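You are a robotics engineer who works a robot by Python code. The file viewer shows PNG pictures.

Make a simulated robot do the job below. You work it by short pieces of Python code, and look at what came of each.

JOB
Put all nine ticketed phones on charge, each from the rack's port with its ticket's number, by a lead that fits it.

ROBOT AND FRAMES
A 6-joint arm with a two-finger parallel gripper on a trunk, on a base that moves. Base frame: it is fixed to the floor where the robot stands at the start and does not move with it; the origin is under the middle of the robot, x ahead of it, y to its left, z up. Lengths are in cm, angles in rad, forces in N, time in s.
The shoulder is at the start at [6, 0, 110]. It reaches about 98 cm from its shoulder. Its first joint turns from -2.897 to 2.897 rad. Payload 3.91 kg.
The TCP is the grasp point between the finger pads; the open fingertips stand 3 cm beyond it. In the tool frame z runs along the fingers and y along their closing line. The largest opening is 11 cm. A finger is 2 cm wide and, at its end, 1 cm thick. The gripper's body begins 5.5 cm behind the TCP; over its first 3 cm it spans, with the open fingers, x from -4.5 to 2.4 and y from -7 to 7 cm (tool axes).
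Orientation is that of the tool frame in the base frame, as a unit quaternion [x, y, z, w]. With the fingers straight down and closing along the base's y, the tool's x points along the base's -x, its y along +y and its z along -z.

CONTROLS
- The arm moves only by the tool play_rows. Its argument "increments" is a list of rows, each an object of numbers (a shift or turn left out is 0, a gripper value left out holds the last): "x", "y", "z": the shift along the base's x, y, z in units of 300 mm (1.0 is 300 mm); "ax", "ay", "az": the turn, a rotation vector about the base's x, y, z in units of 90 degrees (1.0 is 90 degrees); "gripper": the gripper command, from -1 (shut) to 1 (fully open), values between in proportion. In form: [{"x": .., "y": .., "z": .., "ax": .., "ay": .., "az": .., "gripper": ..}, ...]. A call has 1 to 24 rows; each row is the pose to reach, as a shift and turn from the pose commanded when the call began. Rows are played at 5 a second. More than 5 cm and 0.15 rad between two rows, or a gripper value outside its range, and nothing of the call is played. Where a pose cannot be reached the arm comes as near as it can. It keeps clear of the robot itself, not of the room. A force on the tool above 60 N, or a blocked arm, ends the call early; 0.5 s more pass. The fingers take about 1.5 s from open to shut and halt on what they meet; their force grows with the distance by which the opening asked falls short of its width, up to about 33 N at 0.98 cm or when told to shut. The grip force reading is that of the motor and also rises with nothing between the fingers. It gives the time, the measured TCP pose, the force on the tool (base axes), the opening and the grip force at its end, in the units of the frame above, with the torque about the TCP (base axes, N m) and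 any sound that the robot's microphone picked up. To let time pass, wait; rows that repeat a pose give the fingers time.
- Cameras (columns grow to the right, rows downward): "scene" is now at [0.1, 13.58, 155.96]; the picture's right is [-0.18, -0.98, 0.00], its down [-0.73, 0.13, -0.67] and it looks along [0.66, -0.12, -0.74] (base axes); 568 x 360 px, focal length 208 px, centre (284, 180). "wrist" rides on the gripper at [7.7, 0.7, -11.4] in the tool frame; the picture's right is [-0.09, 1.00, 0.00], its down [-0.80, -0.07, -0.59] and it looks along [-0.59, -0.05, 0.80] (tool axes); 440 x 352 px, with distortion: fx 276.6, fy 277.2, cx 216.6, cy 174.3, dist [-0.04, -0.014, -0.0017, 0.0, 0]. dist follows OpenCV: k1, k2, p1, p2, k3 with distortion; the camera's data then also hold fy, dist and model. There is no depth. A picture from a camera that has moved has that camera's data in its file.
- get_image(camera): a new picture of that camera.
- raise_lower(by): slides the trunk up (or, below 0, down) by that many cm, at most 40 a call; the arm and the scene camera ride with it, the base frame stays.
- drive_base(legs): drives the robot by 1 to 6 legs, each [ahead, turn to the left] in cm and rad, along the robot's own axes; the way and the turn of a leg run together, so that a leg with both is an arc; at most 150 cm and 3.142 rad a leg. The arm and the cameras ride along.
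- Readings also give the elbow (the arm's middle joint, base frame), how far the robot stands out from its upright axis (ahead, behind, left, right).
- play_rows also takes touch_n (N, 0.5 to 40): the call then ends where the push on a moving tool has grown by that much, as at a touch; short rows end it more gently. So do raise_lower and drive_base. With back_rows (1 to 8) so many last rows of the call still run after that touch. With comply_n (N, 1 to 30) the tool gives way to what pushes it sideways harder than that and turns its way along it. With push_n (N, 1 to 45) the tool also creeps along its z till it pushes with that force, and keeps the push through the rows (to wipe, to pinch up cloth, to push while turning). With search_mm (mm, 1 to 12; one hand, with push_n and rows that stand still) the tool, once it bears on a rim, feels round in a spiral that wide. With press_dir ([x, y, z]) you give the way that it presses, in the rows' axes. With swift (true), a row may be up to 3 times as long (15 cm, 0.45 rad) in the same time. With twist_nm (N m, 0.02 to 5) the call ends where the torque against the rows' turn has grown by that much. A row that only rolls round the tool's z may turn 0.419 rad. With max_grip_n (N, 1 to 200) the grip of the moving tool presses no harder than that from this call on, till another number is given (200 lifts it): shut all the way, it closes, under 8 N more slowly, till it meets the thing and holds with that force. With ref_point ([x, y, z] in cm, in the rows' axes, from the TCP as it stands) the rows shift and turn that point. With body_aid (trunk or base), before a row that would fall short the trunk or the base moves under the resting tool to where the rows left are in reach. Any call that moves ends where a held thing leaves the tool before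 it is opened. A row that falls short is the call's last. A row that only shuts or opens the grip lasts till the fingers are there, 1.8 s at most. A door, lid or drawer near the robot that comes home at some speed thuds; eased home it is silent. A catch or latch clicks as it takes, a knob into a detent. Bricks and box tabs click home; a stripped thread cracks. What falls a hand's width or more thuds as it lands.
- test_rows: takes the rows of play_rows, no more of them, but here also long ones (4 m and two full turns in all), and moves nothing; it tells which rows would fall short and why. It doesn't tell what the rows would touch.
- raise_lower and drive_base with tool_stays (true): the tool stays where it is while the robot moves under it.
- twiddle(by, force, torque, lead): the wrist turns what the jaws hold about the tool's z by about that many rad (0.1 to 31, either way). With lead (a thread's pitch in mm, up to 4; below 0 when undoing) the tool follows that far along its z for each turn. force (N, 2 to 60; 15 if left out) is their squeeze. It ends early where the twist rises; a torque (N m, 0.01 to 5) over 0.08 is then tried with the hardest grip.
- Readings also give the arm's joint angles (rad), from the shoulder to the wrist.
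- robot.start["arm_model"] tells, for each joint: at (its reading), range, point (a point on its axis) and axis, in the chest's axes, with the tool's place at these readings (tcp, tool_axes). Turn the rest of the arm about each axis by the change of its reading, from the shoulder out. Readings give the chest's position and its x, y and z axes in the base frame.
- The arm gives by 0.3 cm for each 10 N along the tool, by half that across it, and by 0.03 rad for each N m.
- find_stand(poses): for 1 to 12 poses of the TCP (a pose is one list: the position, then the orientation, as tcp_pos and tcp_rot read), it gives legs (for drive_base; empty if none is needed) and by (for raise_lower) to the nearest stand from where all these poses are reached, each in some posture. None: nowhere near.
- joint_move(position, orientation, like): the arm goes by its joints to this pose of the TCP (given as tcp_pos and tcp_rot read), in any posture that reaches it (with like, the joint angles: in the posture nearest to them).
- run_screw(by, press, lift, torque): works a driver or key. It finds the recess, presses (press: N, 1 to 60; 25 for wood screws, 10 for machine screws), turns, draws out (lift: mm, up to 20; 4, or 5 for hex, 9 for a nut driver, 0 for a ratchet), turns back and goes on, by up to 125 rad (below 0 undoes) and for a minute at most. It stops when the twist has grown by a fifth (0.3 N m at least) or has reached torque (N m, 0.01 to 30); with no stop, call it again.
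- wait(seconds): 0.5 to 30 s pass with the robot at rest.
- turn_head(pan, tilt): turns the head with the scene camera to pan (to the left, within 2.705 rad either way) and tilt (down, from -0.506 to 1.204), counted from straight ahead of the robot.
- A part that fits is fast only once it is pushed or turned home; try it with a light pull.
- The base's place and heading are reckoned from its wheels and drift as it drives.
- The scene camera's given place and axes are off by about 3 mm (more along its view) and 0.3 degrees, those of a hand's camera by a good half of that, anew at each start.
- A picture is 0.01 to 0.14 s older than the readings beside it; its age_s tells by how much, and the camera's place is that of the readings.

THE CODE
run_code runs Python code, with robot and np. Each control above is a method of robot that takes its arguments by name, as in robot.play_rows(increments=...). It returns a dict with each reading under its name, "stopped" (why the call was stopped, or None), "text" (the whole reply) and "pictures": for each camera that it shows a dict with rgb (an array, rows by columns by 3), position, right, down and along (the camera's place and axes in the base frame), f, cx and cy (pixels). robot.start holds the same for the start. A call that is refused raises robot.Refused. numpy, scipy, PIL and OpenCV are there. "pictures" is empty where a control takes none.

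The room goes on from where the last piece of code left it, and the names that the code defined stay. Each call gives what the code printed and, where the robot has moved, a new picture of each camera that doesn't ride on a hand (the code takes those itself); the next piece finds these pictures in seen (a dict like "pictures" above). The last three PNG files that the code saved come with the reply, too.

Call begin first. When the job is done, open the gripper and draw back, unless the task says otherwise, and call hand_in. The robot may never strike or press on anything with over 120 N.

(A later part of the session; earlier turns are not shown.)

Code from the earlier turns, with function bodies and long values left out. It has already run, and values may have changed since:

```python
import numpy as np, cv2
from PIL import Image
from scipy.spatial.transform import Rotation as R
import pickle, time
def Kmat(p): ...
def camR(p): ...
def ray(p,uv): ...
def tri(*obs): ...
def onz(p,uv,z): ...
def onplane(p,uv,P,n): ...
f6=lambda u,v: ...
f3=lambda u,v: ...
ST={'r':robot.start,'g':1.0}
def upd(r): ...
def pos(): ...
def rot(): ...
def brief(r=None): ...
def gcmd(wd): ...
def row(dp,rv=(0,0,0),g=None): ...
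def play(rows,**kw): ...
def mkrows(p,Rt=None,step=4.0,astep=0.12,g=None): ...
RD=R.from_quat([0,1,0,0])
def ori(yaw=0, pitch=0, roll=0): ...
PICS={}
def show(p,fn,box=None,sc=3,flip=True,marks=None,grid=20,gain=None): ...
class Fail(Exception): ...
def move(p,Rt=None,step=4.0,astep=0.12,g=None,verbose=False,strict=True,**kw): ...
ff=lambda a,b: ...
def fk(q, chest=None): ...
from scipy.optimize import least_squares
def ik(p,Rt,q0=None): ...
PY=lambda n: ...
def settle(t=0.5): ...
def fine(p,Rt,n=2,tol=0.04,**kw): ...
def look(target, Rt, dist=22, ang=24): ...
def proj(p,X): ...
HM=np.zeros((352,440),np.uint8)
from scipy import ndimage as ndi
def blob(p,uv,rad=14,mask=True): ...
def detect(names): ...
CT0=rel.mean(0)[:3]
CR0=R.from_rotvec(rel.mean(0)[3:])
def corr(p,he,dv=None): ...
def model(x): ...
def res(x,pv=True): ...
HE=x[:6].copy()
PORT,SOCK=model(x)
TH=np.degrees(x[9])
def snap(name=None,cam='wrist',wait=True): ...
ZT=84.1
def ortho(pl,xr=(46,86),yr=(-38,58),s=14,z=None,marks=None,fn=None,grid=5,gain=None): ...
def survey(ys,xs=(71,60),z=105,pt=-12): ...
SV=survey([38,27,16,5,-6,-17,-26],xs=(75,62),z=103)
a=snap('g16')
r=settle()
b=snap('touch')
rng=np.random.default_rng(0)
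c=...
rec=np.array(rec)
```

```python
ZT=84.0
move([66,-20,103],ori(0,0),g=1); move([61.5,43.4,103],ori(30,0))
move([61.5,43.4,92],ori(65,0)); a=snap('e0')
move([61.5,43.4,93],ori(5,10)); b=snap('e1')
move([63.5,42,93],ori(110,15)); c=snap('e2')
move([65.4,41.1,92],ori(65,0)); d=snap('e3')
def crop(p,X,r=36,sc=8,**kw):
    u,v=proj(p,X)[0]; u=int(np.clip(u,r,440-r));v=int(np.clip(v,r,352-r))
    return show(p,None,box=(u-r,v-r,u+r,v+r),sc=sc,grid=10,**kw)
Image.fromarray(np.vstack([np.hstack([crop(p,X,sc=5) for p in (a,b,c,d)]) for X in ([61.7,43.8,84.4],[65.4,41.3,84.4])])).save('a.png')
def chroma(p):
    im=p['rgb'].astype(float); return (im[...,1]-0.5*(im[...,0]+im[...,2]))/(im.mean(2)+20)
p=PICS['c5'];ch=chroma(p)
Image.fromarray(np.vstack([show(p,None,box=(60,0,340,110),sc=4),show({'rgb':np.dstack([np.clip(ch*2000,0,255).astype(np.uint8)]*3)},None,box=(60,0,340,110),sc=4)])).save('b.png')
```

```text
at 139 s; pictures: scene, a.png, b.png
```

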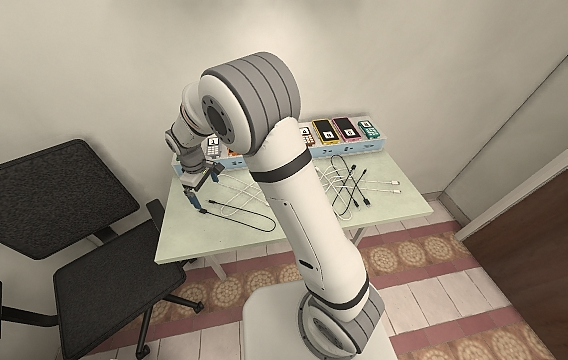

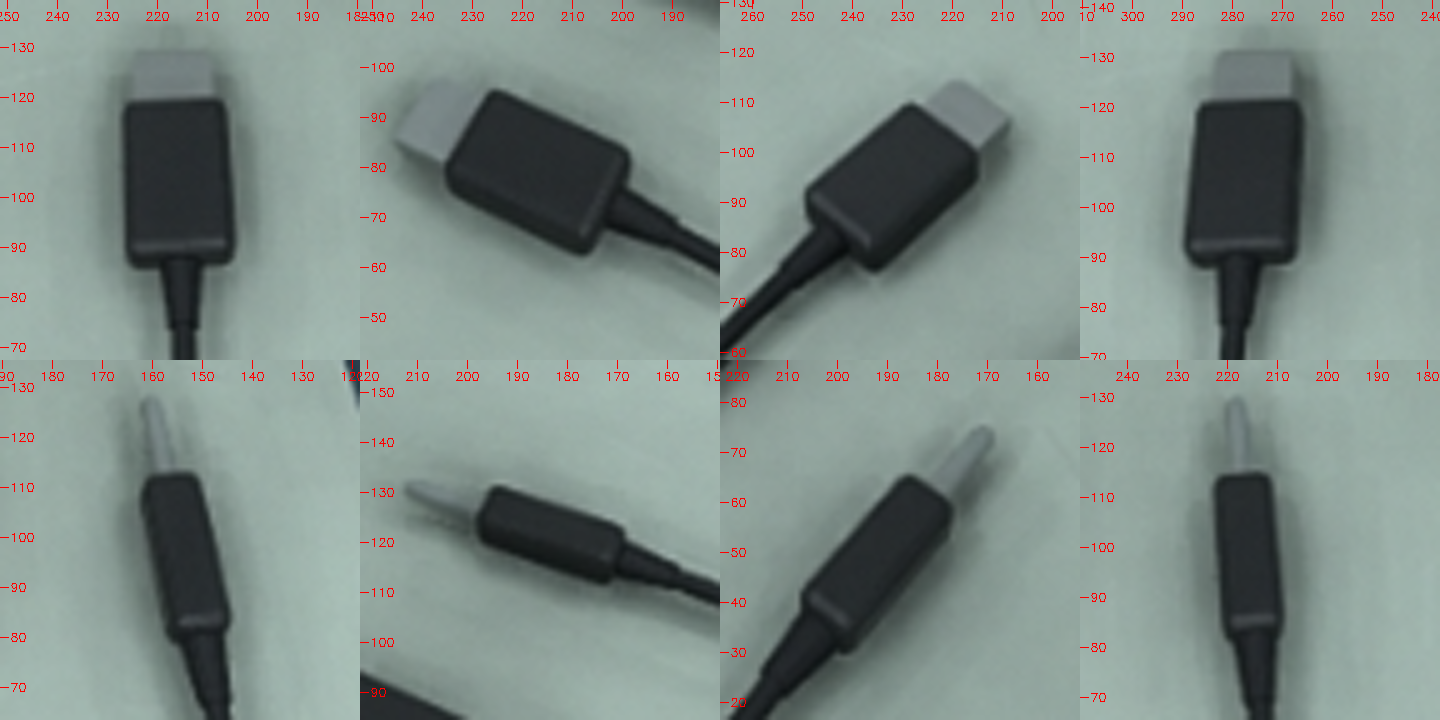

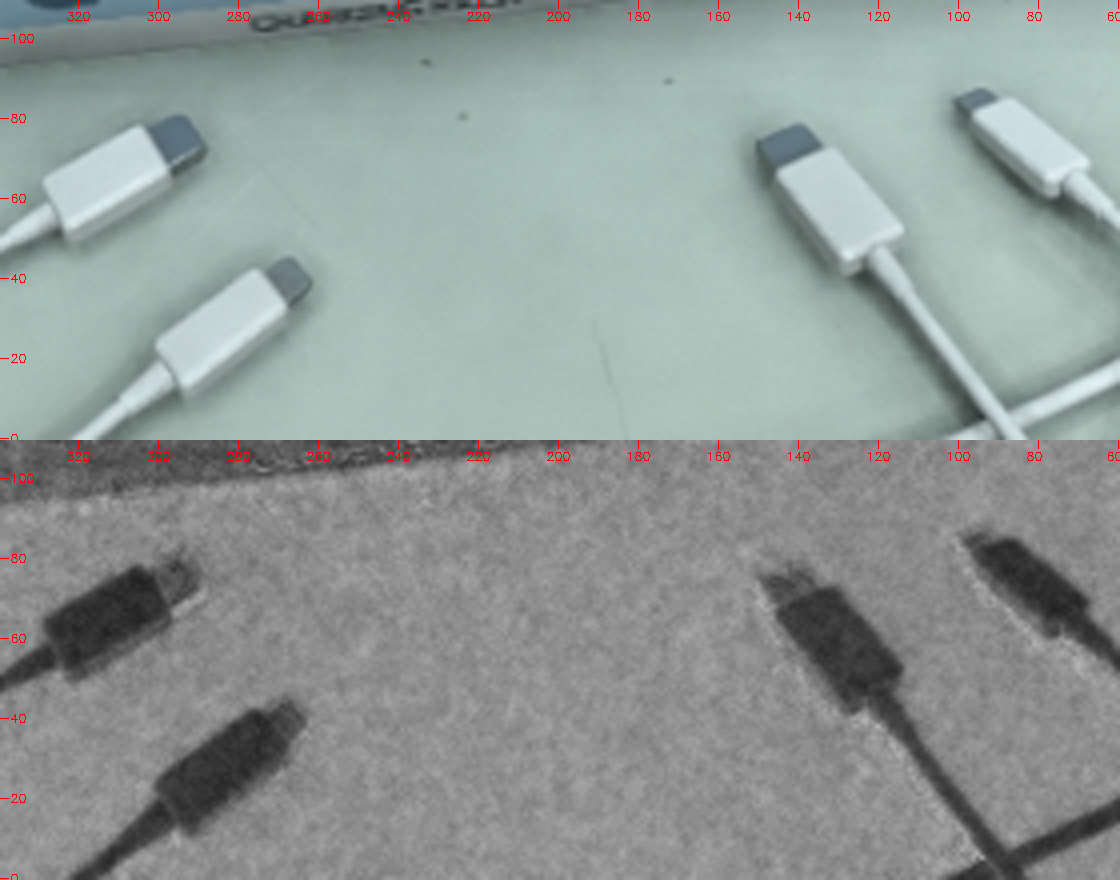

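```python
DIM={'A':dict(L=2.4,W=1.6,H=0.8,ml=1.0,mw=1.2,mh=0.45),'C':dict(L=2.3,W=1.15,H=0.65,ml=0.7,mw=0.83,mh=0.26),'B':dict(L=2.3,W=0.9,H=0.85,ml=1.2,mw=0.35,mh=0.35)}
def boxpts(x0,x1,w,h,c=0.0):
    if c==0: return np.array([[x,y,z] for x in(x0,x1) for y in(-w/2,w/2) for z in(-h/2,h/2)])
    P=[]
    for sx,x in((1,x0),(-1,x1)):
        for sy in(-1,1):
            for sz in(-1,1):
                for k in range(3):
                    d=np.ones(3)*c;d[k]=0
                    P.append([x+sx*d[0],sy*(w/2-d[1]),sz*(h/2-d[2])])
    return np.array(P)
def parts(D):
    body=boxpts(-D['L']/2,D['L']/2,D['W'],D['H'],0.07)
    met=boxpts(D['L']/2,D['L']/2+D['ml'],D['mw'],D['mh'],0.04)
    a=np.linspace(0,2*np.pi,10,endpoint=False)
    rel=np.vstack([np.c_[np.full(10,x),r*np.cos(a),r*np.sin(a)] for x,r in((-D['L']/2,0.29),(-D['L']/2-0.9,0.19))])
    return body,met,rel
from scipy.spatial import ConvexHull
def sdf(uv,G):
    eq=ConvexHull(uv).equations
    return (G@eq[:,:2].T+eq[:,2]).max(1)
def feat(p,col):
    im=p['rgb'].astype(float)
    if col=='k': return -im.mean(2)/100
    return -(im[...,1]-0.5*(im[...,0]+im[...,2]))/(im.mean(2)+20)*20
def PR(v): return R.from_euler('ZYX',[v[3],-v[4],v[5]],degrees=True)   # yaw, nose-up, roll
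def handmask(p):
    im=p['rgb'].astype(float)
    m=(im[...,2]>1.45*im[...,0]+4)&(im[...,2]>1.08*im[...,1])
    m=ndi.binary_dilation(ndi.binary_opening(m),iterations=2)
    U,V=np.meshgrid(np.arange(440),np.arange(352))
    return m|(V>209-U*0.053)
def fitplug(pl,kind,col,v0,free=(0,1,3),dims=(),iters=3,D=None,shift=False,band=5):
    D=dict(D or DIM[kind]);v=np.array(v0,float);free=list(free)
    F=[feat(p,col) for p in pl];M=[handmask(p) for p in pl]
    sh=np.zeros((len(pl),2))
    for it in range(iters):
        sg=[1.8,1.0,0.6,0.6,0.6][it] if iters>=3 else 0.6
        sets=[]
        for p,f,m in zip(pl,F,M):
            b,me,re=[proj(p,PR(v).apply(q)+v[:3]) for q in parts(D)]
            lo=np.floor(b.min(0)-12).astype(int);hi=np.ceil(b.max(0)+12).astype(int)
            U,V=np.meshgrid(np.arange(max(lo[0],0),min(hi[0],440)),np.arange(max(lo[1],0),min(hi[1],352)));G=np.c_[U.ravel(),V.ravel()]
            sb=sdf(b,G);ok=(sb<band+(3 if it==0 else 0))&~m[G[:,1],G[:,0]]
            if it>0: ok&=~((sdf(me,G)<1.5)&(sb>(0 if col=='w' else 3)))
            G=G[ok];ff_=ndi.gaussian_filter(f,sg*0.7) if sg>0.7 else f
            sets.append((G,ff_[G[:,1],G[:,0]]))
        def unpack(x):
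            w=v.copy();w[free]=x[:len(free)];E=dict(D)
            for i,k in enumerate(dims):E[k]=x[len(free)+i]
            return w,E,(x[len(free)+len(dims):].reshape(-1,2) if shift else sh)
        def rs(x):
            w,E,s2=unpack(x);out=[];ps=[PR(w).apply(q)+w[:3] for q in parts(E)]
            for p,(G,y),s_ in zip(pl,sets,s2):
                b,me,re=[proj(p,q)+s_ for q in ps]
                m=1/(1+np.exp(np.clip(np.minimum(sdf(b,G),sdf(re,G))/(sg*0.7),-30,30)))
                mm=(1-m)/(1+np.exp(np.clip(sdf(me,G)/(sg*0.7),-30,30)))
                A=np.c_[m,np.ones(len(m)),mm];c=np.linalg.lstsq(A,y,rcond=None)[0]
                out.append(A@c-y)
            return np.concatenate(out+[s2.ravel()*0.3])
        x0=np.r_[v[free],[D[k] for k in dims],sh.ravel() if shift else []]
        sc=np.r_[np.array([.1,.1,.1,3,3,3])[free],np.full(len(dims),.1),np.ones(sh.size if shift else 0)]
        so=least_squares(lambda z:rs(x0+(z-1)*sc),np.ones(len(x0)),diff_step=0.02,max_nfev=25)
        v,D,sh=unpack(x0+(so.x-1)*sc)
    return v,D,float(np.sqrt(np.mean(so.fun**2)))
def overlay(p,kind,v,r=36,sc=6,D=None,extra=None,center=None,draw=True):
    u0,v0=proj(p,v[:3] if center is None else center)[0];u0=int(np.clip(u0,r,440-r));v0=int(np.clip(v0,r,352-r))
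    c=cv2.resize(p['rgb'][v0-r:v0+r,u0-r:u0+r],None,fx=sc,fy=sc,interpolation=cv2.INTER_CUBIC)
    T=lambda uv:np.round((uv-[u0-r,v0-r]+.5)*sc-.5).astype(np.int32)
    if draw:
      for q in parts(D or DIM[kind])[:2]:
        uv=proj(p,PR(v).apply(q)+v[:3]);cv2.polylines(c,[T(uv[ConvexHull(uv).vertices])],True,(255,0,0),1)
    for e in (extra or []): cv2.polylines(c,[T(proj(p,e))],True,(255,255,0),1)
    return np.ascontiguousarray(c[::-1,::-1])
pl=[PICS['e%d'%i] for i in range(4)]
t0=time.time()
vA,DA,e=fitplug(pl,'A','k',[61.7,43.8,84.4,65,0,0],free=(0,1,2,3,4),dims=('L','W','H'),shift=True,iters=4);print(vA,DA,e)
vB,DB,e=fitplug(pl,'B','k',[65.4,41.1,84.4,65,0,0],free=(0,1,2,3,4),dims=('L','W','H'),shift=True,iters=4);print(vB,DB,e)
pw=[corr(PICS[n],HE) for n in ('c5','d7','d9','d10','d6')]
vA2,DA2,e=fitplug([pw[i] for i in (0,1,2,3)],'A','w',[76.9,18.3,84.4,-59,0,0],free=(0,1,2,3,4),dims=('L','W','H'),shift=True,iters=4);print(vA2,DA2,e)
vC,DC,e=fitplug([pw[i] for i in (0,1,2,3)],'C','w',[73.5,15.4,84.3,-55,0,0],free=(0,1,2,3,4),dims=('L','W','H'),shift=True,iters=4);print(vC,DC,e,time.time()-t0)
Image.fromarray(np.vstack([np.hstack([overlay(p,k,v,r=30,sc=5,D=D) for p in P_]) for k,v,D,P_ in (('A',vA,DA,pl),('B',vB,DB,pl),('A',vA2,DA2,pw[:4]),('C',vC,DC,pw[:4]))])).save('a.png')
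```

```text
[61.728 43.608 84.439 62.293 -1.161  0.   ] {'L': np.float64(2.3386223085490485), 'W': np.float64(1.547908798756124), 'H': np.float64(0.8237507649085354), 'ml': 1.0, 'mw': 1.2, 'mh': 0.45} 0.13569902113875998
[65.177 40.868 84.632 63.986 -3.249  0.   ] {'L': np.float64(2.348984232102633), 'W': np.float64(0.8499864848723178), 'H': np.float64(0.7658026392207246), 'ml': 1.2, 'mw': 0.35, 'mh': 0.35} 0.13777309559969206
[ 76.931  18.273  84.534 -58.353   3.171   0.   ] {'L': np.float64(2.2814081266866264), 'W': np.float64(1.4744054251244239), 'H': np.float64(0.7008005033240685), 'ml': 1.0, 'mw': 1.2, 'mh': 0.45} 0.09898899826721809
[ 73.497  15.468  84.345 -52.465   0.185   0.   ] {'L': np.float64(2.266381428921192), 'W': np.float64(1.1765717611867168), 'H': np.float64(0.4876589410361454), 'ml': 0.7, 'mw': 0.83, 'mh': 0.26} 0.09376116214558232 28.643432140350342
at 139 s; pictures: a.png
```

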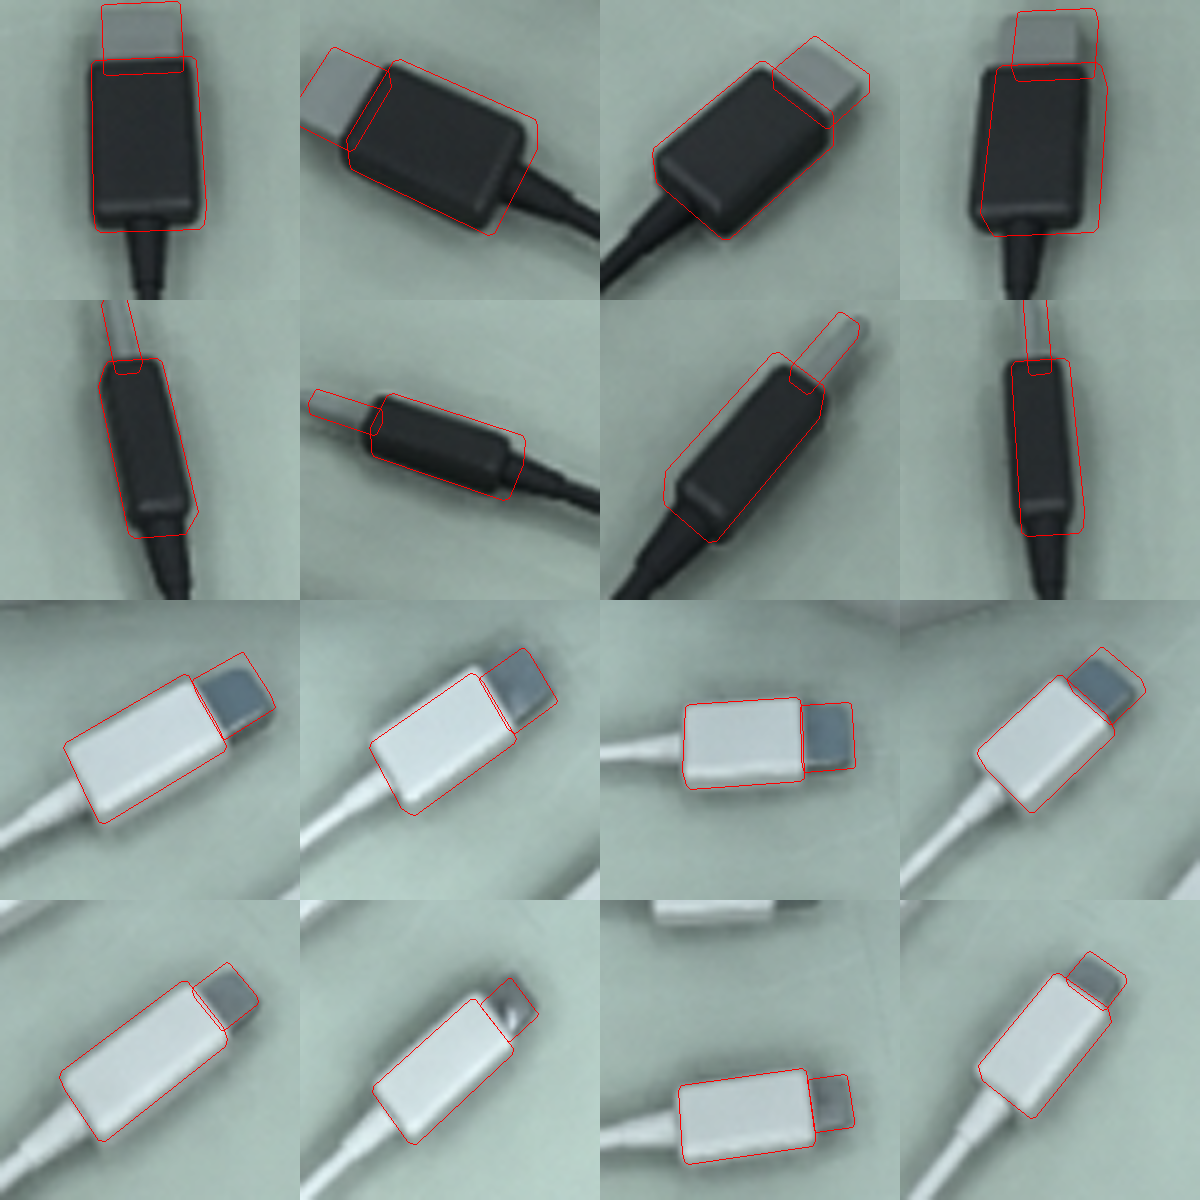

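```python
DIM={'A':dict(L=2.3,W=1.55,H=0.78,ml=0.97,mw=1.2,mh=0.45),'C':dict(L=2.3,W=1.18,H=0.62,ml=0.68,mw=0.83,mh=0.26),'B':dict(L=2.32,W=0.85,H=0.8,ml=1.2,mw=0.35,mh=0.35)}
def snap(name=None,cam='wrist',wait=True):
    if wait: settle()
    p=robot.get_image(camera=cam)['pictures'][cam]
    p['tcp']=pos();p['rot']=rot();p['w']=ST['r']['grip_width']
    if cam=='wrist':
        p['raw']=(p['position'].copy(),camR(p),pos(),rot())
        Rc=R.from_matrix(camR(p))*CR0.inv()
        p['rot']=Rc; p['tcp']=0.65*(p['position']-Rc.apply(CT0))+0.35*pos()
        p['position']=p['tcp']+Rc.apply(CT0)
        p=corr(p,HE)
    if name: PICS[name]=p
    return p
def toolcam(p):
    q=dict(p);Ri=p['rot'].inv()
    # frame: tool frame turned so that x is forward (plug axis), z up, origin at the TCP
    Q=RD*Ri
    q['position']=Q.apply(p['position']-p['tcp'])
    for k in('right','down','along'): q[k]=Q.apply(p[k])
    return q
def rel(dp,dR=None,g=None,step=2.0,astep=0.1,**kw):
    dp=np.array(dp,float);rv=np.zeros(3) if dR is None else dR.as_rotvec()
    n=int(min(24,max(1,np.ceil(np.linalg.norm(dp)/step),np.ceil(np.linalg.norm(rv)/astep))))
    r=play([row(dp*(i+1)/n,rv*(i+1)/n,g) for i in range(n)],**kw)
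    if 'out of reach' in r['text']: print(r['text']); raise Fail('reach')
    if r['stopped'] and 'touch_n' not in kw and 'push_n' not in kw: print(r['text']); raise Fail('stopped')
    return r
def grip(wd,**kw):
    return play([row([0,0,0],g=gcmd(wd))],**kw)
def dirv(yaw): return np.array([np.cos(np.radians(yaw)),np.sin(np.radians(yaw)),0])
BACK={'A':0.25,'C':0.3,'B':0.35}
def foot(P,yaw,wd,z=None):
    f=dirv(yaw);l=dirv(yaw+90);P=np.array([P[0],P[1],ZT if z is None else z])
    return [np.array([P+f*a+l*s*b for a,b in((-1,wd/2),(1,wd/2),(1,wd/2+1),(-1,wd/2+1))]) for s in(-1,1)]
J={}
def hover(kind,col,xy,yaw,h=4.0,wd=None,fn='a.png'):
    wd=wd or DIM[kind]['W']+1.3
    P=np.r_[xy[:2],ZT+3+h]-dirv(yaw)*BACK[kind]
    move(P,ori(yaw),g=gcmd(5.0),step=2.5)
    p=snap()
    v,_,e=fitplug([p],kind,col,[xy[0],xy[1],ZT+DIM[kind]['H']/2,yaw,0,0])
    J.update(kind=kind,col=col,v=v,p=p,wd=wd)
    G=v[:3]-dirv(v[3])*BACK[kind]
    print('plug',v,'fit %.3f'%e)
    im=overlay(p,kind,v,r=55,sc=5,extra=foot(G,v[3],wd)); J['im']=im
    if fn: Image.fromarray(im).save(fn)
    return v
def descend(back=None,gap=0.06):
    kind,v,p,wd=J['kind'],J['v'],J['p'],J['wd']
    back=BACK[kind] if back is None else back
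    G=v[:3]-dirv(v[3])*back;G[2]=ZT+3+1.3
    rel(G-p['tcp'],ori(v[3])*p['rot'].inv(),g=gcmd(wd),step=1.0);grip(wd);settle()
    r=rel([0,0,-1.7],step=0.12,touch_n=2.0)
    settle();z=pos()[2];print('touch',bool(r['stopped']),'tip z above table %.2f'%(z-3-ZT+0.05),ST['r']['force'])
    J['ztouch']=z
    rel([0,0,gap])
    return z-3-ZT+0.05
def close(n=200):
    play([row([0,0,0],g=-1)],max_grip_n=n);settle();r=ST['r'];print('grip',r['grip_width'],r['gripper_force'],r['force'])
def inhand(p,kind,v=None,sc=7,draw=True):
    q=toolcam(p);v=J['h'] if v is None else v
    return overlay(q,kind,v,r=40,sc=sc,center=[0.6,0,-2.6],draw=draw)
hover('A','k',[61.73,43.6],62.3)
descend(); p0=snap(); close(); p1=snap(); rel([0,0,3],step=0.5); p2=snap(); brief()
J['h']=np.array([0.25,0,-3+0.39-0.06,0,0,0])
Image.fromarray(np.hstack([inhand(p,'A',sc=6) for p in(p0,p1,p2)])).save('b.png')
```

```text
plug [61.587 43.669 84.39  62.383  0.     0.   ] fit 0.102
touch True tip z above table 0.06 [-0.2, 0.2, 0.4]
grip 1.49 33.6 [0.4, -0.1, 0.9]
t 151.3 p [61.56, 43.6, 89.99] q [-0.517, 0.856, -0.001, 0.0] F [-0.6, 0.0, 0.4] T [-0.01, 0.04, 0.0] w 1.49 33.1 stop None []
at 151 s; pictures: scene, a.png, b.png
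```

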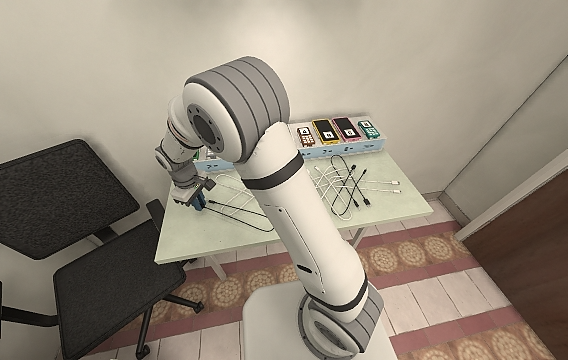

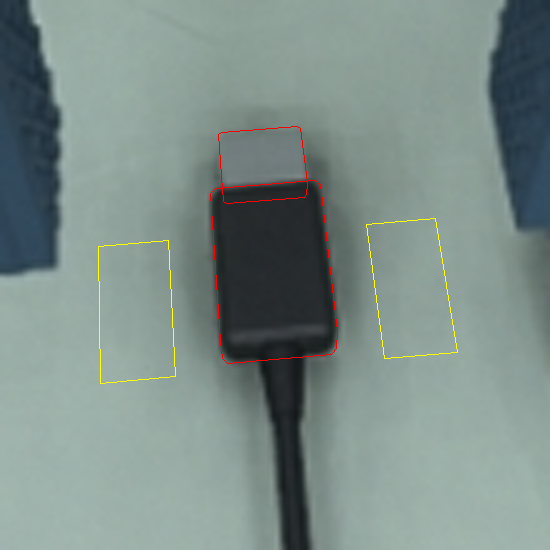

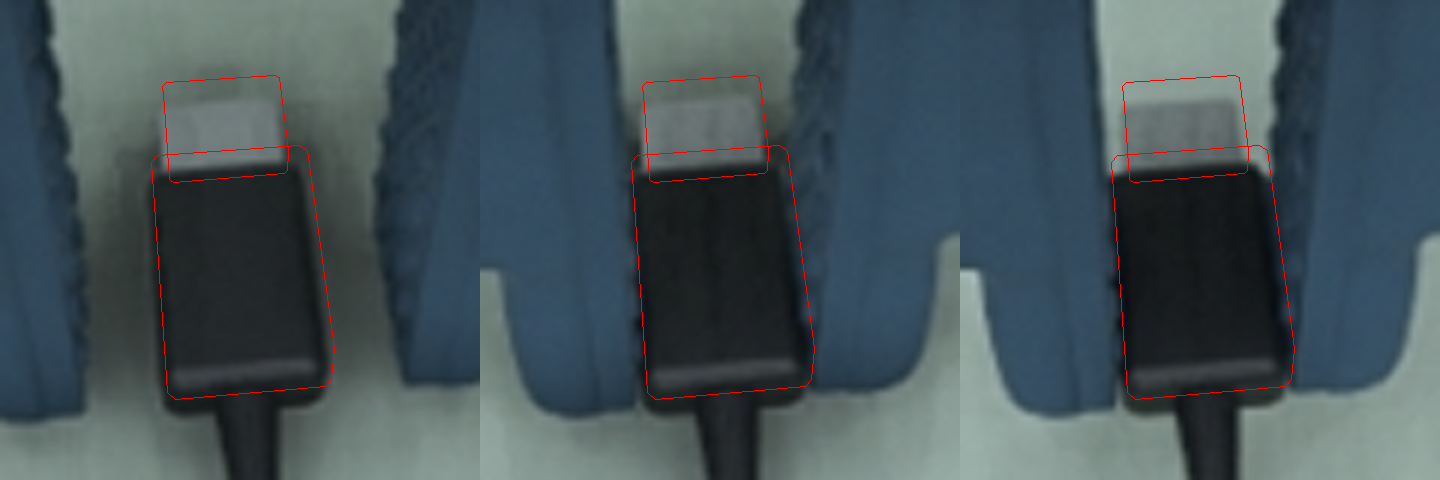

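```python
q=toolcam(p2); print(proj(q,[[-1,0.775,-3],[-1,-0.775,-3]]))
def fithand(p,free=(0,1),v0=None):
    k=J['kind'];v0=J['h'] if v0 is None else v0
    v,_,e=fitplug([toolcam(p)],k,J['col'],v0,free=free);return v,e
print(fithand(p2),fithand(p1),fithand(p2,(0,1,3)))
J['h']=fithand(p2)[0]
NR=dirv(TH);LF=dirv(TH+90)
def tipoff():
    D=DIM[J['kind']];h=J['h'];return h[:3]+PR(h).apply([D['L']/2+D['ml'],0,0])
def Rins():
    # tool orientation that makes the plug level and square to the face
    return R.from_euler('z',TH,degrees=True)*PR(J['h']*[1,1,1,1,1,0]).inv()*RD
def tcpfor(hole,d):
    return hole-NR*d-(Rins()*RD.inv()).apply(tipoff())
def holeerr(p,hole):
    b=blob(p,proj(p,hole)[0],mask=False)
    tip=p['tcp']+(p['rot']*RD.inv()).apply(tipoff())
    if b is None: X=hole;print('hole not seen')
    else:
        o,v=ray(p,b[0]);X=o+v*np.dot(hole-o,v)
    e=X-tip;e0=hole-tip
    return np.array([e@NR,e@LF,e[2]]),np.array([e0@NR,e0@LF,e0[2]]),b
hole=PORT[1]
P=tcpfor(hole,0.7)
move(pos()+[0,0,2],None);move(P-NR*4+[0,0,1],Rins(),step=1.5,astep=0.08);move(P,Rins(),step=1);p=snap();brief();print(P,holeerr(p,hole))
Image.fromarray(overlay(toolcam(p),'A',J['h'],r=55,sc=6,center=[1.2,0,-2.6])).save('a.png')
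def scene(fn='b.png',c=None,r=(70,45),sc=8):
    s=robot.get_image(camera='scene')['pictures']['scene'];c=pos()-[0,0,3] if c is None else c
    u,v=proj(s,c)[0];show(s,fn,box=(u-r[0],v-r[1],u+r[0],v+r[1]),sc=sc,grid=0);return s
scene();
```

```text
[[227.392 115.135]
 [199.886 117.411]]
(array([ 0.077,  0.072, -2.67 ,  0.   ,  0.   ,  0.   ]), 0.11057717065711743) (array([ 0.08 ,  0.059, -2.67 ,  0.   ,  0.   ,  0.   ]), 0.10766136096436944) (array([ 0.079,  0.077, -2.67 ,  0.41 ,  0.   ,  0.   ]), 0.11012921269619293)
t 157.3 p [77.09, 48.98, 90.48] q [-0.015, 1.0, 0.0, 0.0] F [0.3, -0.1, 0.3] T [0.0, 0.0, 0.03] w 1.49 32.7 stop None []
[76.984 48.905 90.778] (array([0.632, 0.028, 0.363]), array([0.636, 0.037, 0.366]), (array([220.941, 177.885]), np.float64(90.9375)))
at 157 s; pictures: scene, a.png, b.png
```

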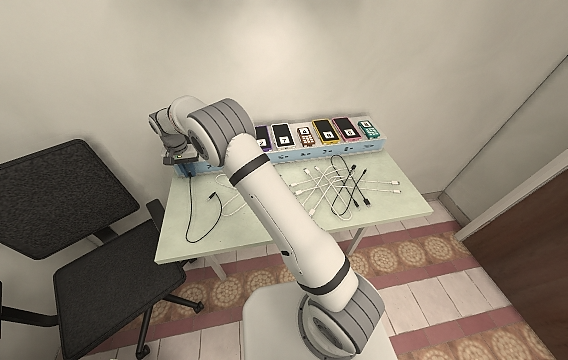

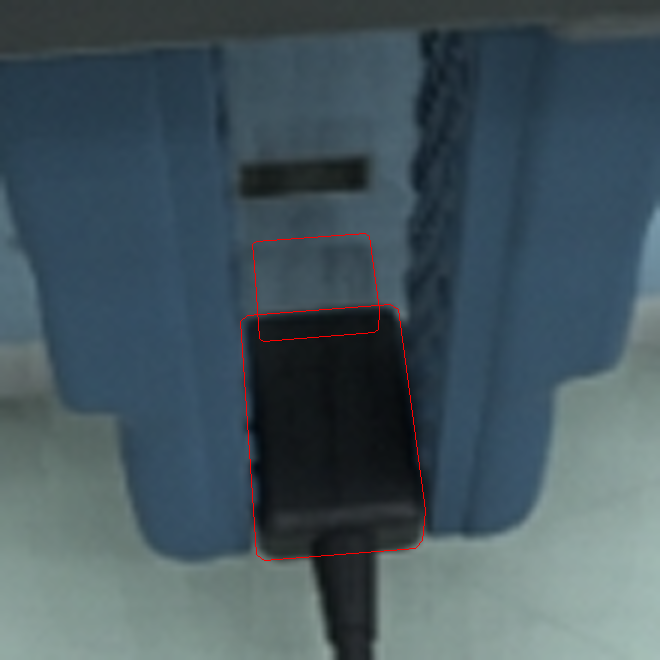

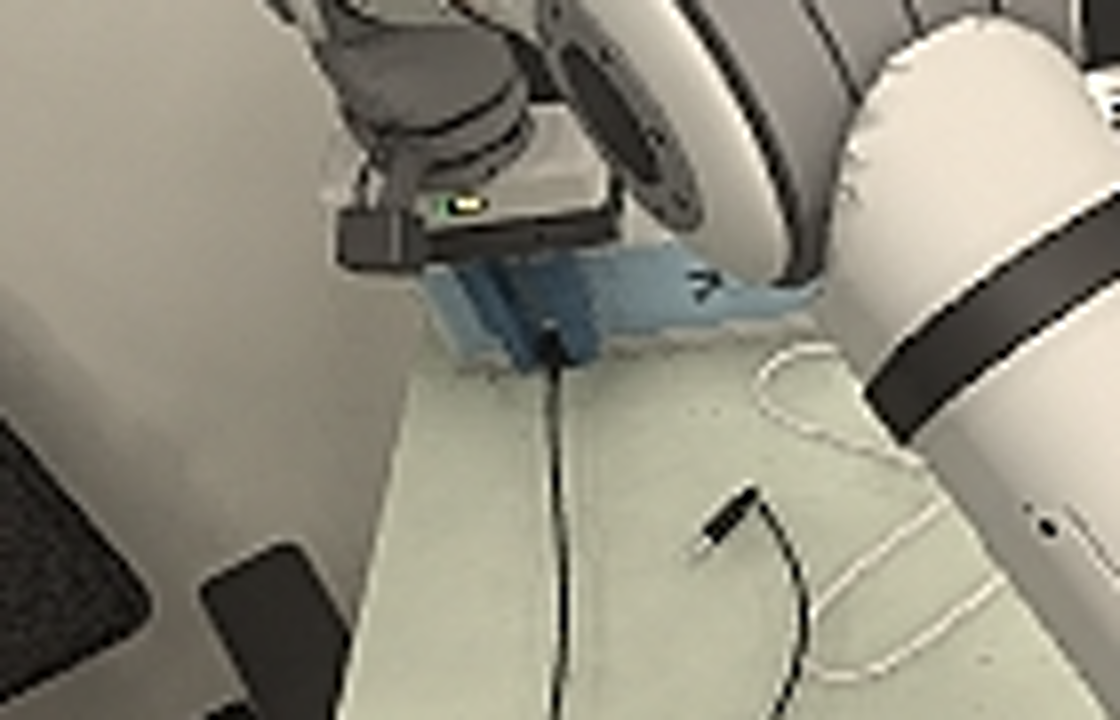

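```python
def W(e): return NR*e[0]+LF*e[1]+np.array([0,0,e[2]])
def align(hole,d=0.5,n=3,tol=0.05):
    for i in range(n):
        p=snap();e,e0,b=holeerr(p,hole);e=e-[d,0,0];a=Rins()*p['rot'].inv()
        print(' err',e,'prior',e0-[d,0,0],'ang %.3f'%a.magnitude())
        if np.abs(e[1:]).max()<tol and abs(e[0])<0.15: break
        rel(W(e),a if a.magnitude()>0.006 else None,step=0.5)
    return p,e
def Fm():
    r=play([row([0,0,0])]*4);F=np.array(r['force']);return np.array([F@NR,F@LF,F[2]])
def depth(hole):
    tip=pos()+(rot()*RD.inv()).apply(tipoff());e=tip-hole;return np.array([e@NR,e@LF,e[2]])
p,e=align(hole)
ims=[]
for i in range(9):
    r=rel(NR*0.2,step=0.1,touch_n=6);F=Fm();print(i,depth(hole),F,ST['r']['torque'],r['stopped'] and 'STOP',[l for l in r['text'].split('\n') if 'sound' in l or 'click' in l or 'hear' in l])
    if i%2==0 or r['stopped']: ims.append(inhand(snap(wait=False),'A',sc=4,draw=False))
    if r['stopped'] or F[0]<-6: break
Image.fromarray(np.hstack(ims)).save('a.png')
```

```text
hole not seen
 err [0.143 0.036 0.366] prior [0.143 0.036 0.366] ang 0.003
 err [ 0.096  0.032 -0.123] prior [ 0.149  0.036 -0.085] ang 0.003
 err [-0.029 -0.049 -0.01 ] prior [-0.087 -0.05  -0.053] ang 0.002
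0 [-0.254  0.024 -0.108] [-0.197  0.106 -0.6  ] [-0.01, -0.03, 0.01] None []
1 [-0.074  0.019  0.002] [ 0.606  0.183 -0.1  ] [0.0, 0.03, -0.01] None []
2 [ 0.031 -0.004  0.057] [-0.985  0.529  1.3  ] [0.01, -0.04, 0.0] None []
3 [0.236 0.01  0.023] [-2.476  0.872 -0.8  ] [0.0, 0.1, 0.0] None []
4 [ 0.362 -0.094  0.135] [-6.974  1.002  1.1  ] [0.02, 0.2, 0.0] None []
at 168 s; pictures: scene, a.png
```

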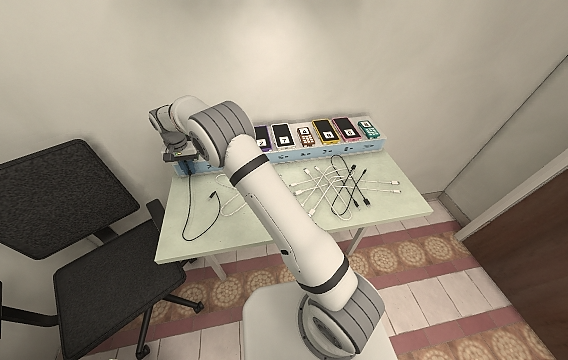

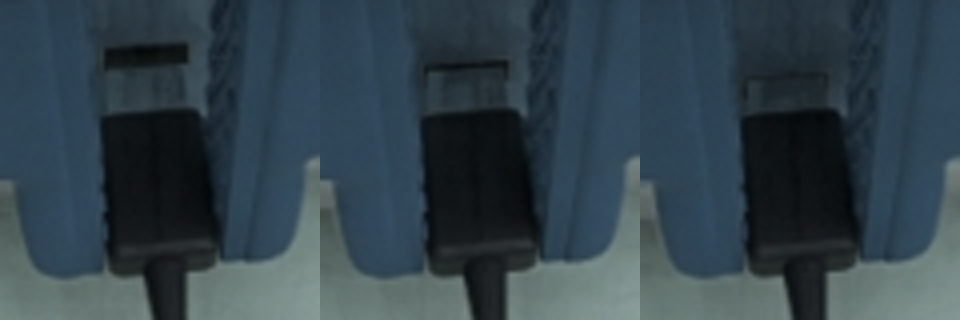

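```python
ims=[]
def extra(r): return [l for l in r['text'].split('\n') if ':' not in l or 'sound' in l or 'click' in l or 'hear' in l]
for i in range(9):
    r=rel(NR*0.15,step=0.075,touch_n=12);x_=extra(r);F=Fm();print(i,depth(hole),F,ST['r']['torque'],x_,extra(ST['r']))
    if i%2==0 or r['stopped'] or F[0]<-18: ims.append(inhand(snap(wait=False),'A',sc=4,draw=False))
    if r['stopped'] or F[0]<-18: break
Image.fromarray(np.hstack(ims)).save('a.png')
```

```text
0 [ 0.284 -0.026  0.175] [-8.273  1.04   2.2  ] [-0.01, 0.18, 0.03] [] []
1 [ 0.313  0.123 -0.019] [-8.773  1.054  1.1  ] [-0.03, 0.2, -0.02] [] []
2 [0.365 0.031 0.016] [-11.624  -0.664  -0.2  ] [-0.07, 0.3, -0.02] [] []
3 [ 0.749  0.009 -0.09 ] [-8.611 -0.251  0.4  ] [-0.06, 0.24, -0.03] ['heard: snap'] []
4 [ 1.078 -0.05   0.03 ] [-10.054  -1.71   -0.6  ] [-0.03, 0.28, 0.0] [] []
5 [ 1.082 -0.046  0.017] [-13.616  -3.808   1.1  ] [-0.11, 0.3, -0.06] [] []
6 [ 1.082 -0.046  0.017] [-15.495  -3.053   1.5  ] [-0.09, 0.33, -0.07] [] []
7 [ 1.091 -0.046  0.019] [-19.444  -1.238   1.1  ] [-0.04, 0.41, -0.05] [] []
at 180 s; pictures: scene, a.png
```

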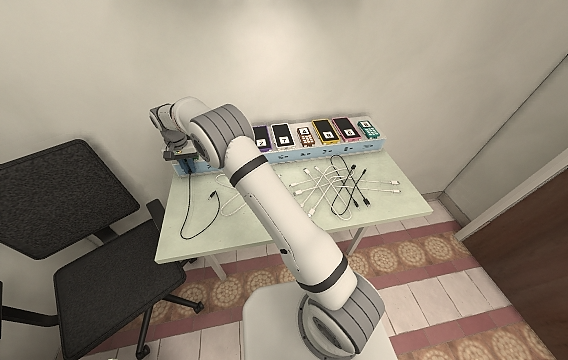

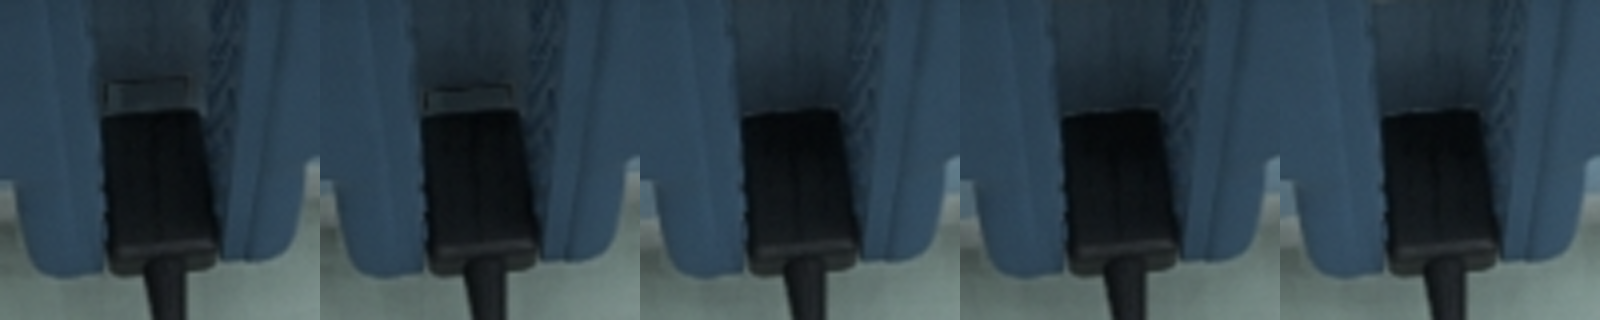

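```python
def relax(hole,pull=1.5):
    for i in range(8):
        F=Fm()
        if F[0]>pull-0.8: break
        d=np.array([np.clip((F[0]-pull)/30,-0.45,0),F[1]/80,F[2]/80])
        rel(W(d),step=0.15)
    print(' relaxed',depth(hole),F)
    return depth(hole)
relax(hole)
def release(up=6,extraw=0.9):
    wd=DIM[J['kind']]['W']+extraw
    grip(wd);settle();p=snap(wait=False)
    rel([0,0,up],step=0.6)
    return p
p=release();a=snap()
Image.fromarray(np.hstack([inhand(p,'A',draw=False,sc=6),crop(a,PORT[1]-NR*1.5,r=40,sc=6)])).save('a.png')
move([72,40,103],ori(0,-8),g=1)
SV=survey([46,33],xs=(75,60),z=103)
ortho(SV,(44,84),(14,58),24,fn='b.png');
```

```text
relaxed [ 1.085 -0.045  0.032] [ 0.975  2.573 -1.5  ]
at 197 s; pictures: scene, a.png, b.png
```

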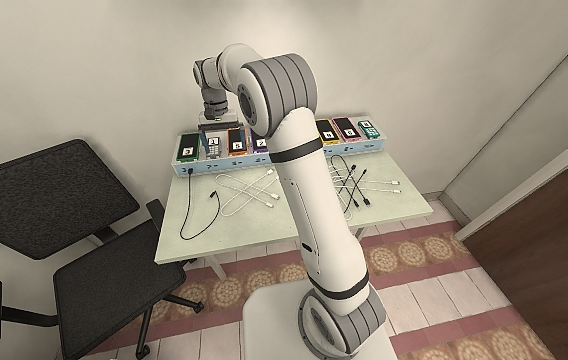

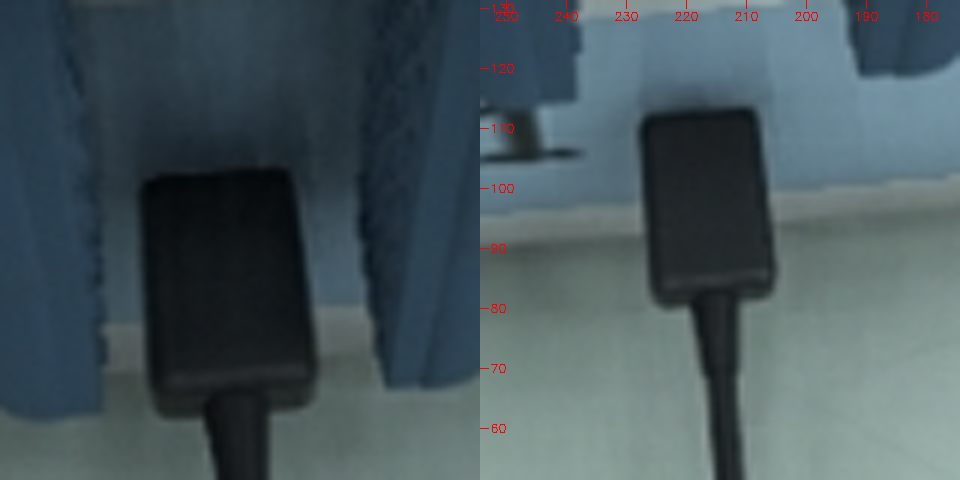

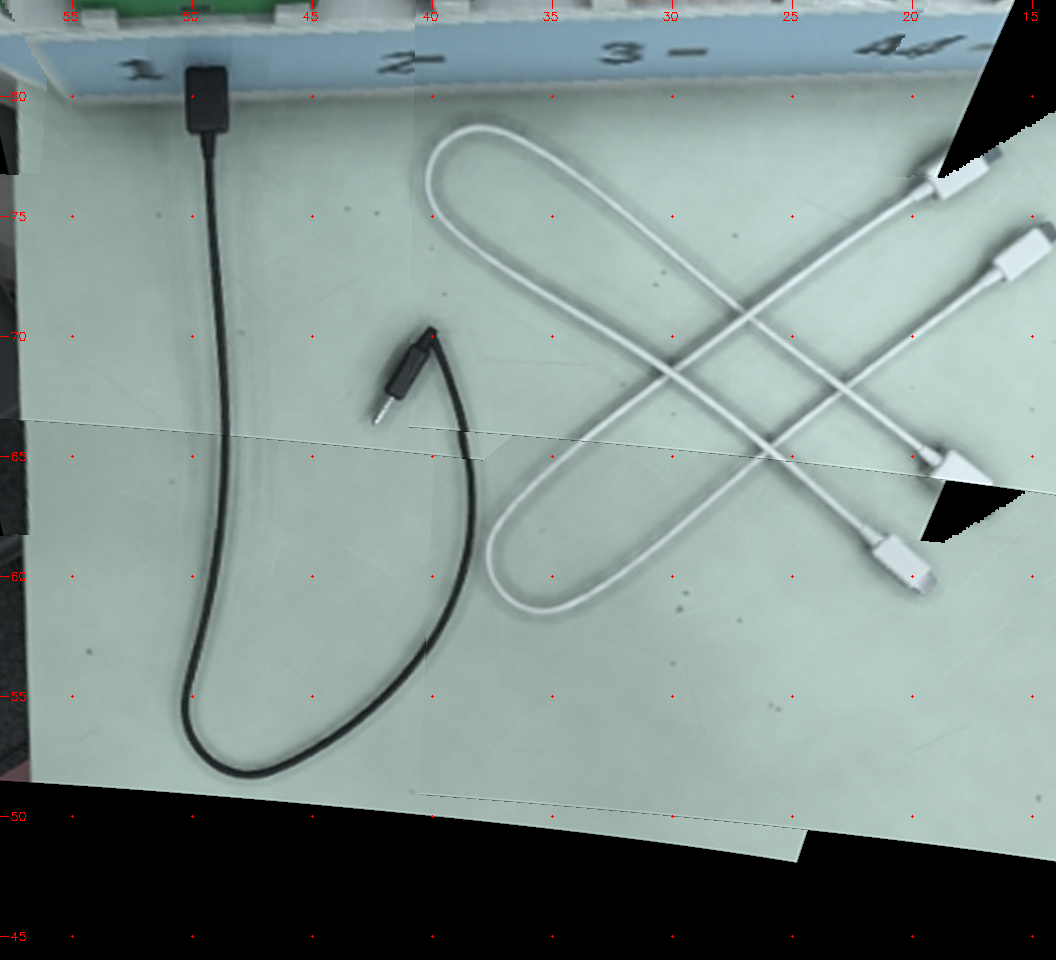

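```python
move([67,26,92],ori(0,10),g=1);a=snap('x0')
move([68,26,92],ori(-80,10),g=1);b=snap('x1')
Image.fromarray(np.vstack([show(p,None,box=(110,20,330,170),sc=5,gain=(110,250),grid=0) for p in(a,b)])).save('a.png')
```

```text
at 202 s; pictures: scene, a.png
```

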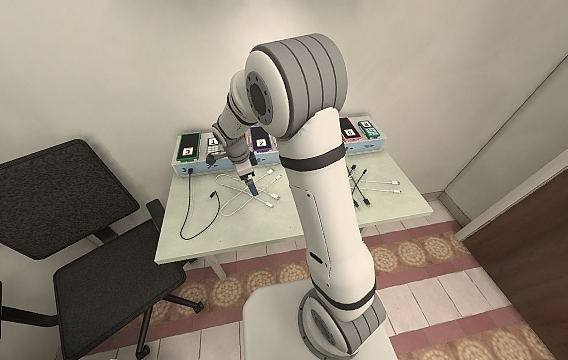

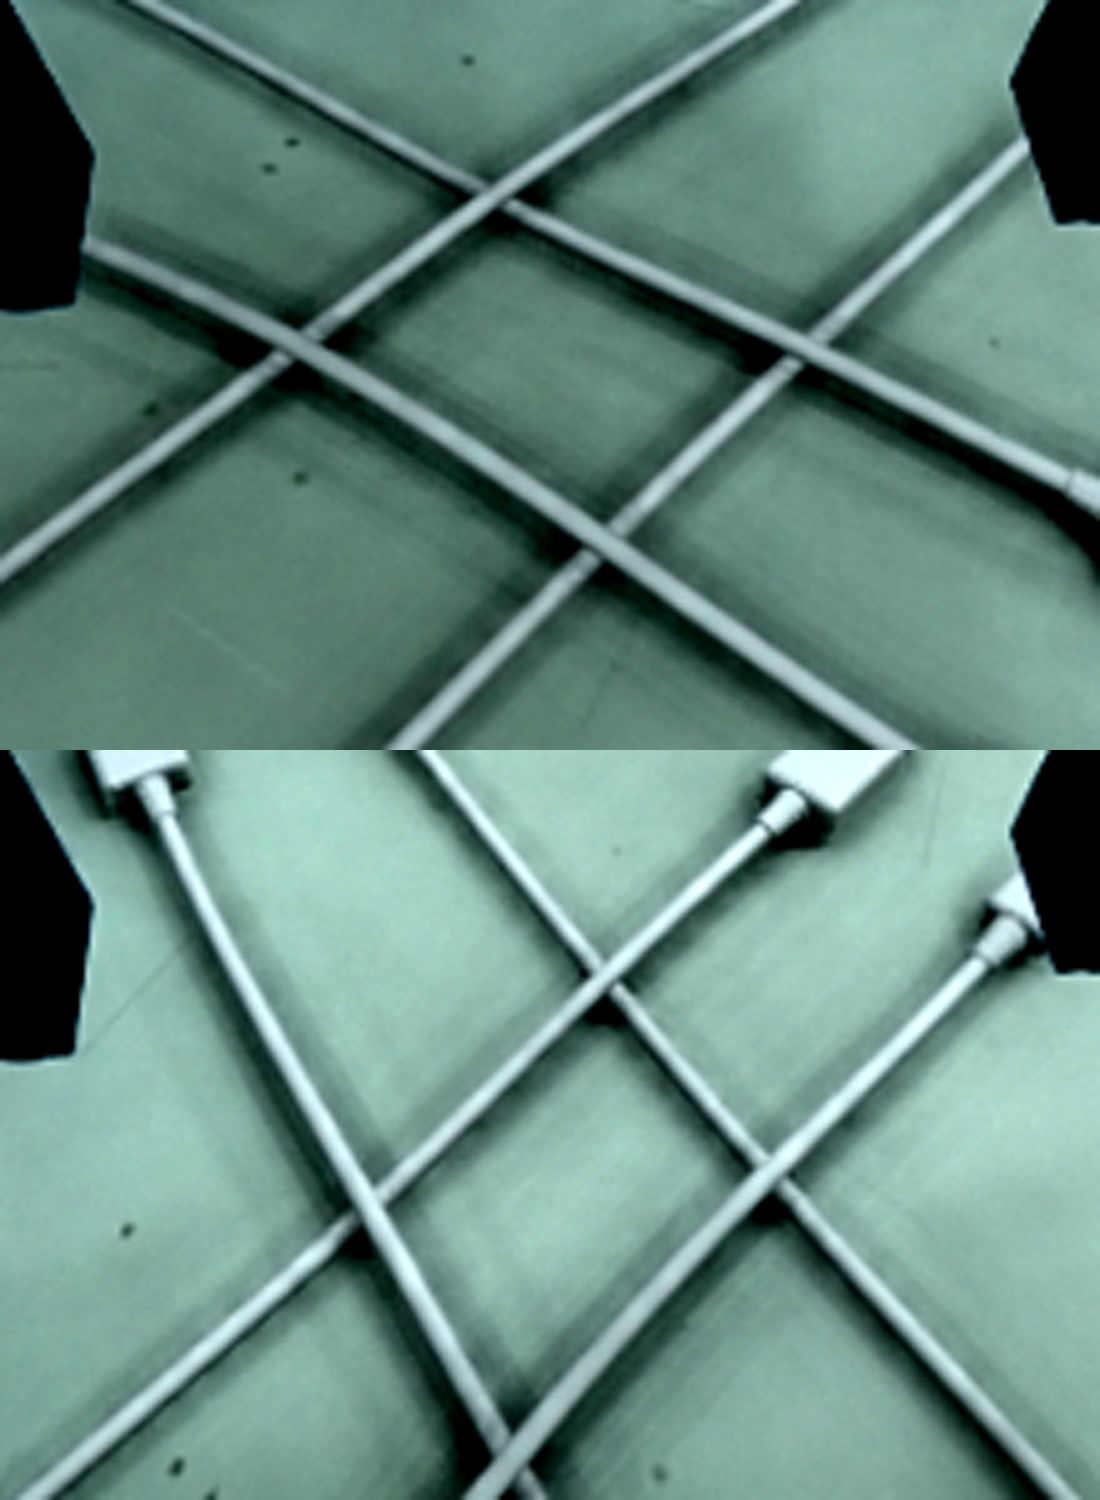

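```python
def pick(kind,col,xy,yaw,back=None,lift=3,do_hover=True,**kw):
    if do_hover: hover(kind,col,xy,yaw,fn=None,**kw)
    tz=descend(back)
    if tz>0.25:
        p0=snap();Image.fromarray(np.hstack([cv2.resize(J['im'],(480,480)),inhand(p0,kind,v=np.array([.2,0,-2.7,0,0,0]),sc=6,draw=False)])).save('a.png');raise Fail('fingers landed high')
    close(); p1=snap(); rel([0,0,lift],step=0.5); p2=snap()
    J['h']=np.array([(BACK[kind] if back is None else back)-0.12,0.07,-3+DIM[kind]['H']/2-0.06,0,0,0])
    h1,e1=fithand(p1);h2,e2=fithand(p2);print('hand',h1,h2,'%.3f %.3f'%(e1,e2),'w',ST['r']['grip_width']);J['h']=h2
    J['ims']=[cv2.resize(J['im'],(400,400)),inhand(p1,kind,sc=5),inhand(p2,kind,sc=5)]
    Image.fromarray(np.hstack(J['ims'])).save('a.png')
move([64,18,96],ori(-120,0),g=gcmd(5))
pick('A','w',[63.9,18.1],-125)
rel([-2,-2,10],step=1.0);settle();brief()
scene(c=[66,26,88],r=(70,50),sc=7);
```

```text
plug [  63.937   17.819   84.39  -127.163    0.       0.   ] fit 0.130
touch True tip z above table 0.17 [0.9, -0.1, 0.4]
grip 1.46 33.1 [-0.4, 0.0, -0.2]
hand [ 0.222  0.025 -2.67   0.     0.     0.   ] [ 0.653  0.084 -2.67   0.     0.     0.   ] 0.176 0.179 w 1.46
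t 217.3 p [62.08, 16.16, 100.01] q [0.896, 0.443, 0.0, 0.001] F [0.9, 0.1, -0.4] T [-0.01, -0.01, -0.02] w 1.46 33.0 stop None []
at 217 s; pictures: scene, a.png, b.png
```

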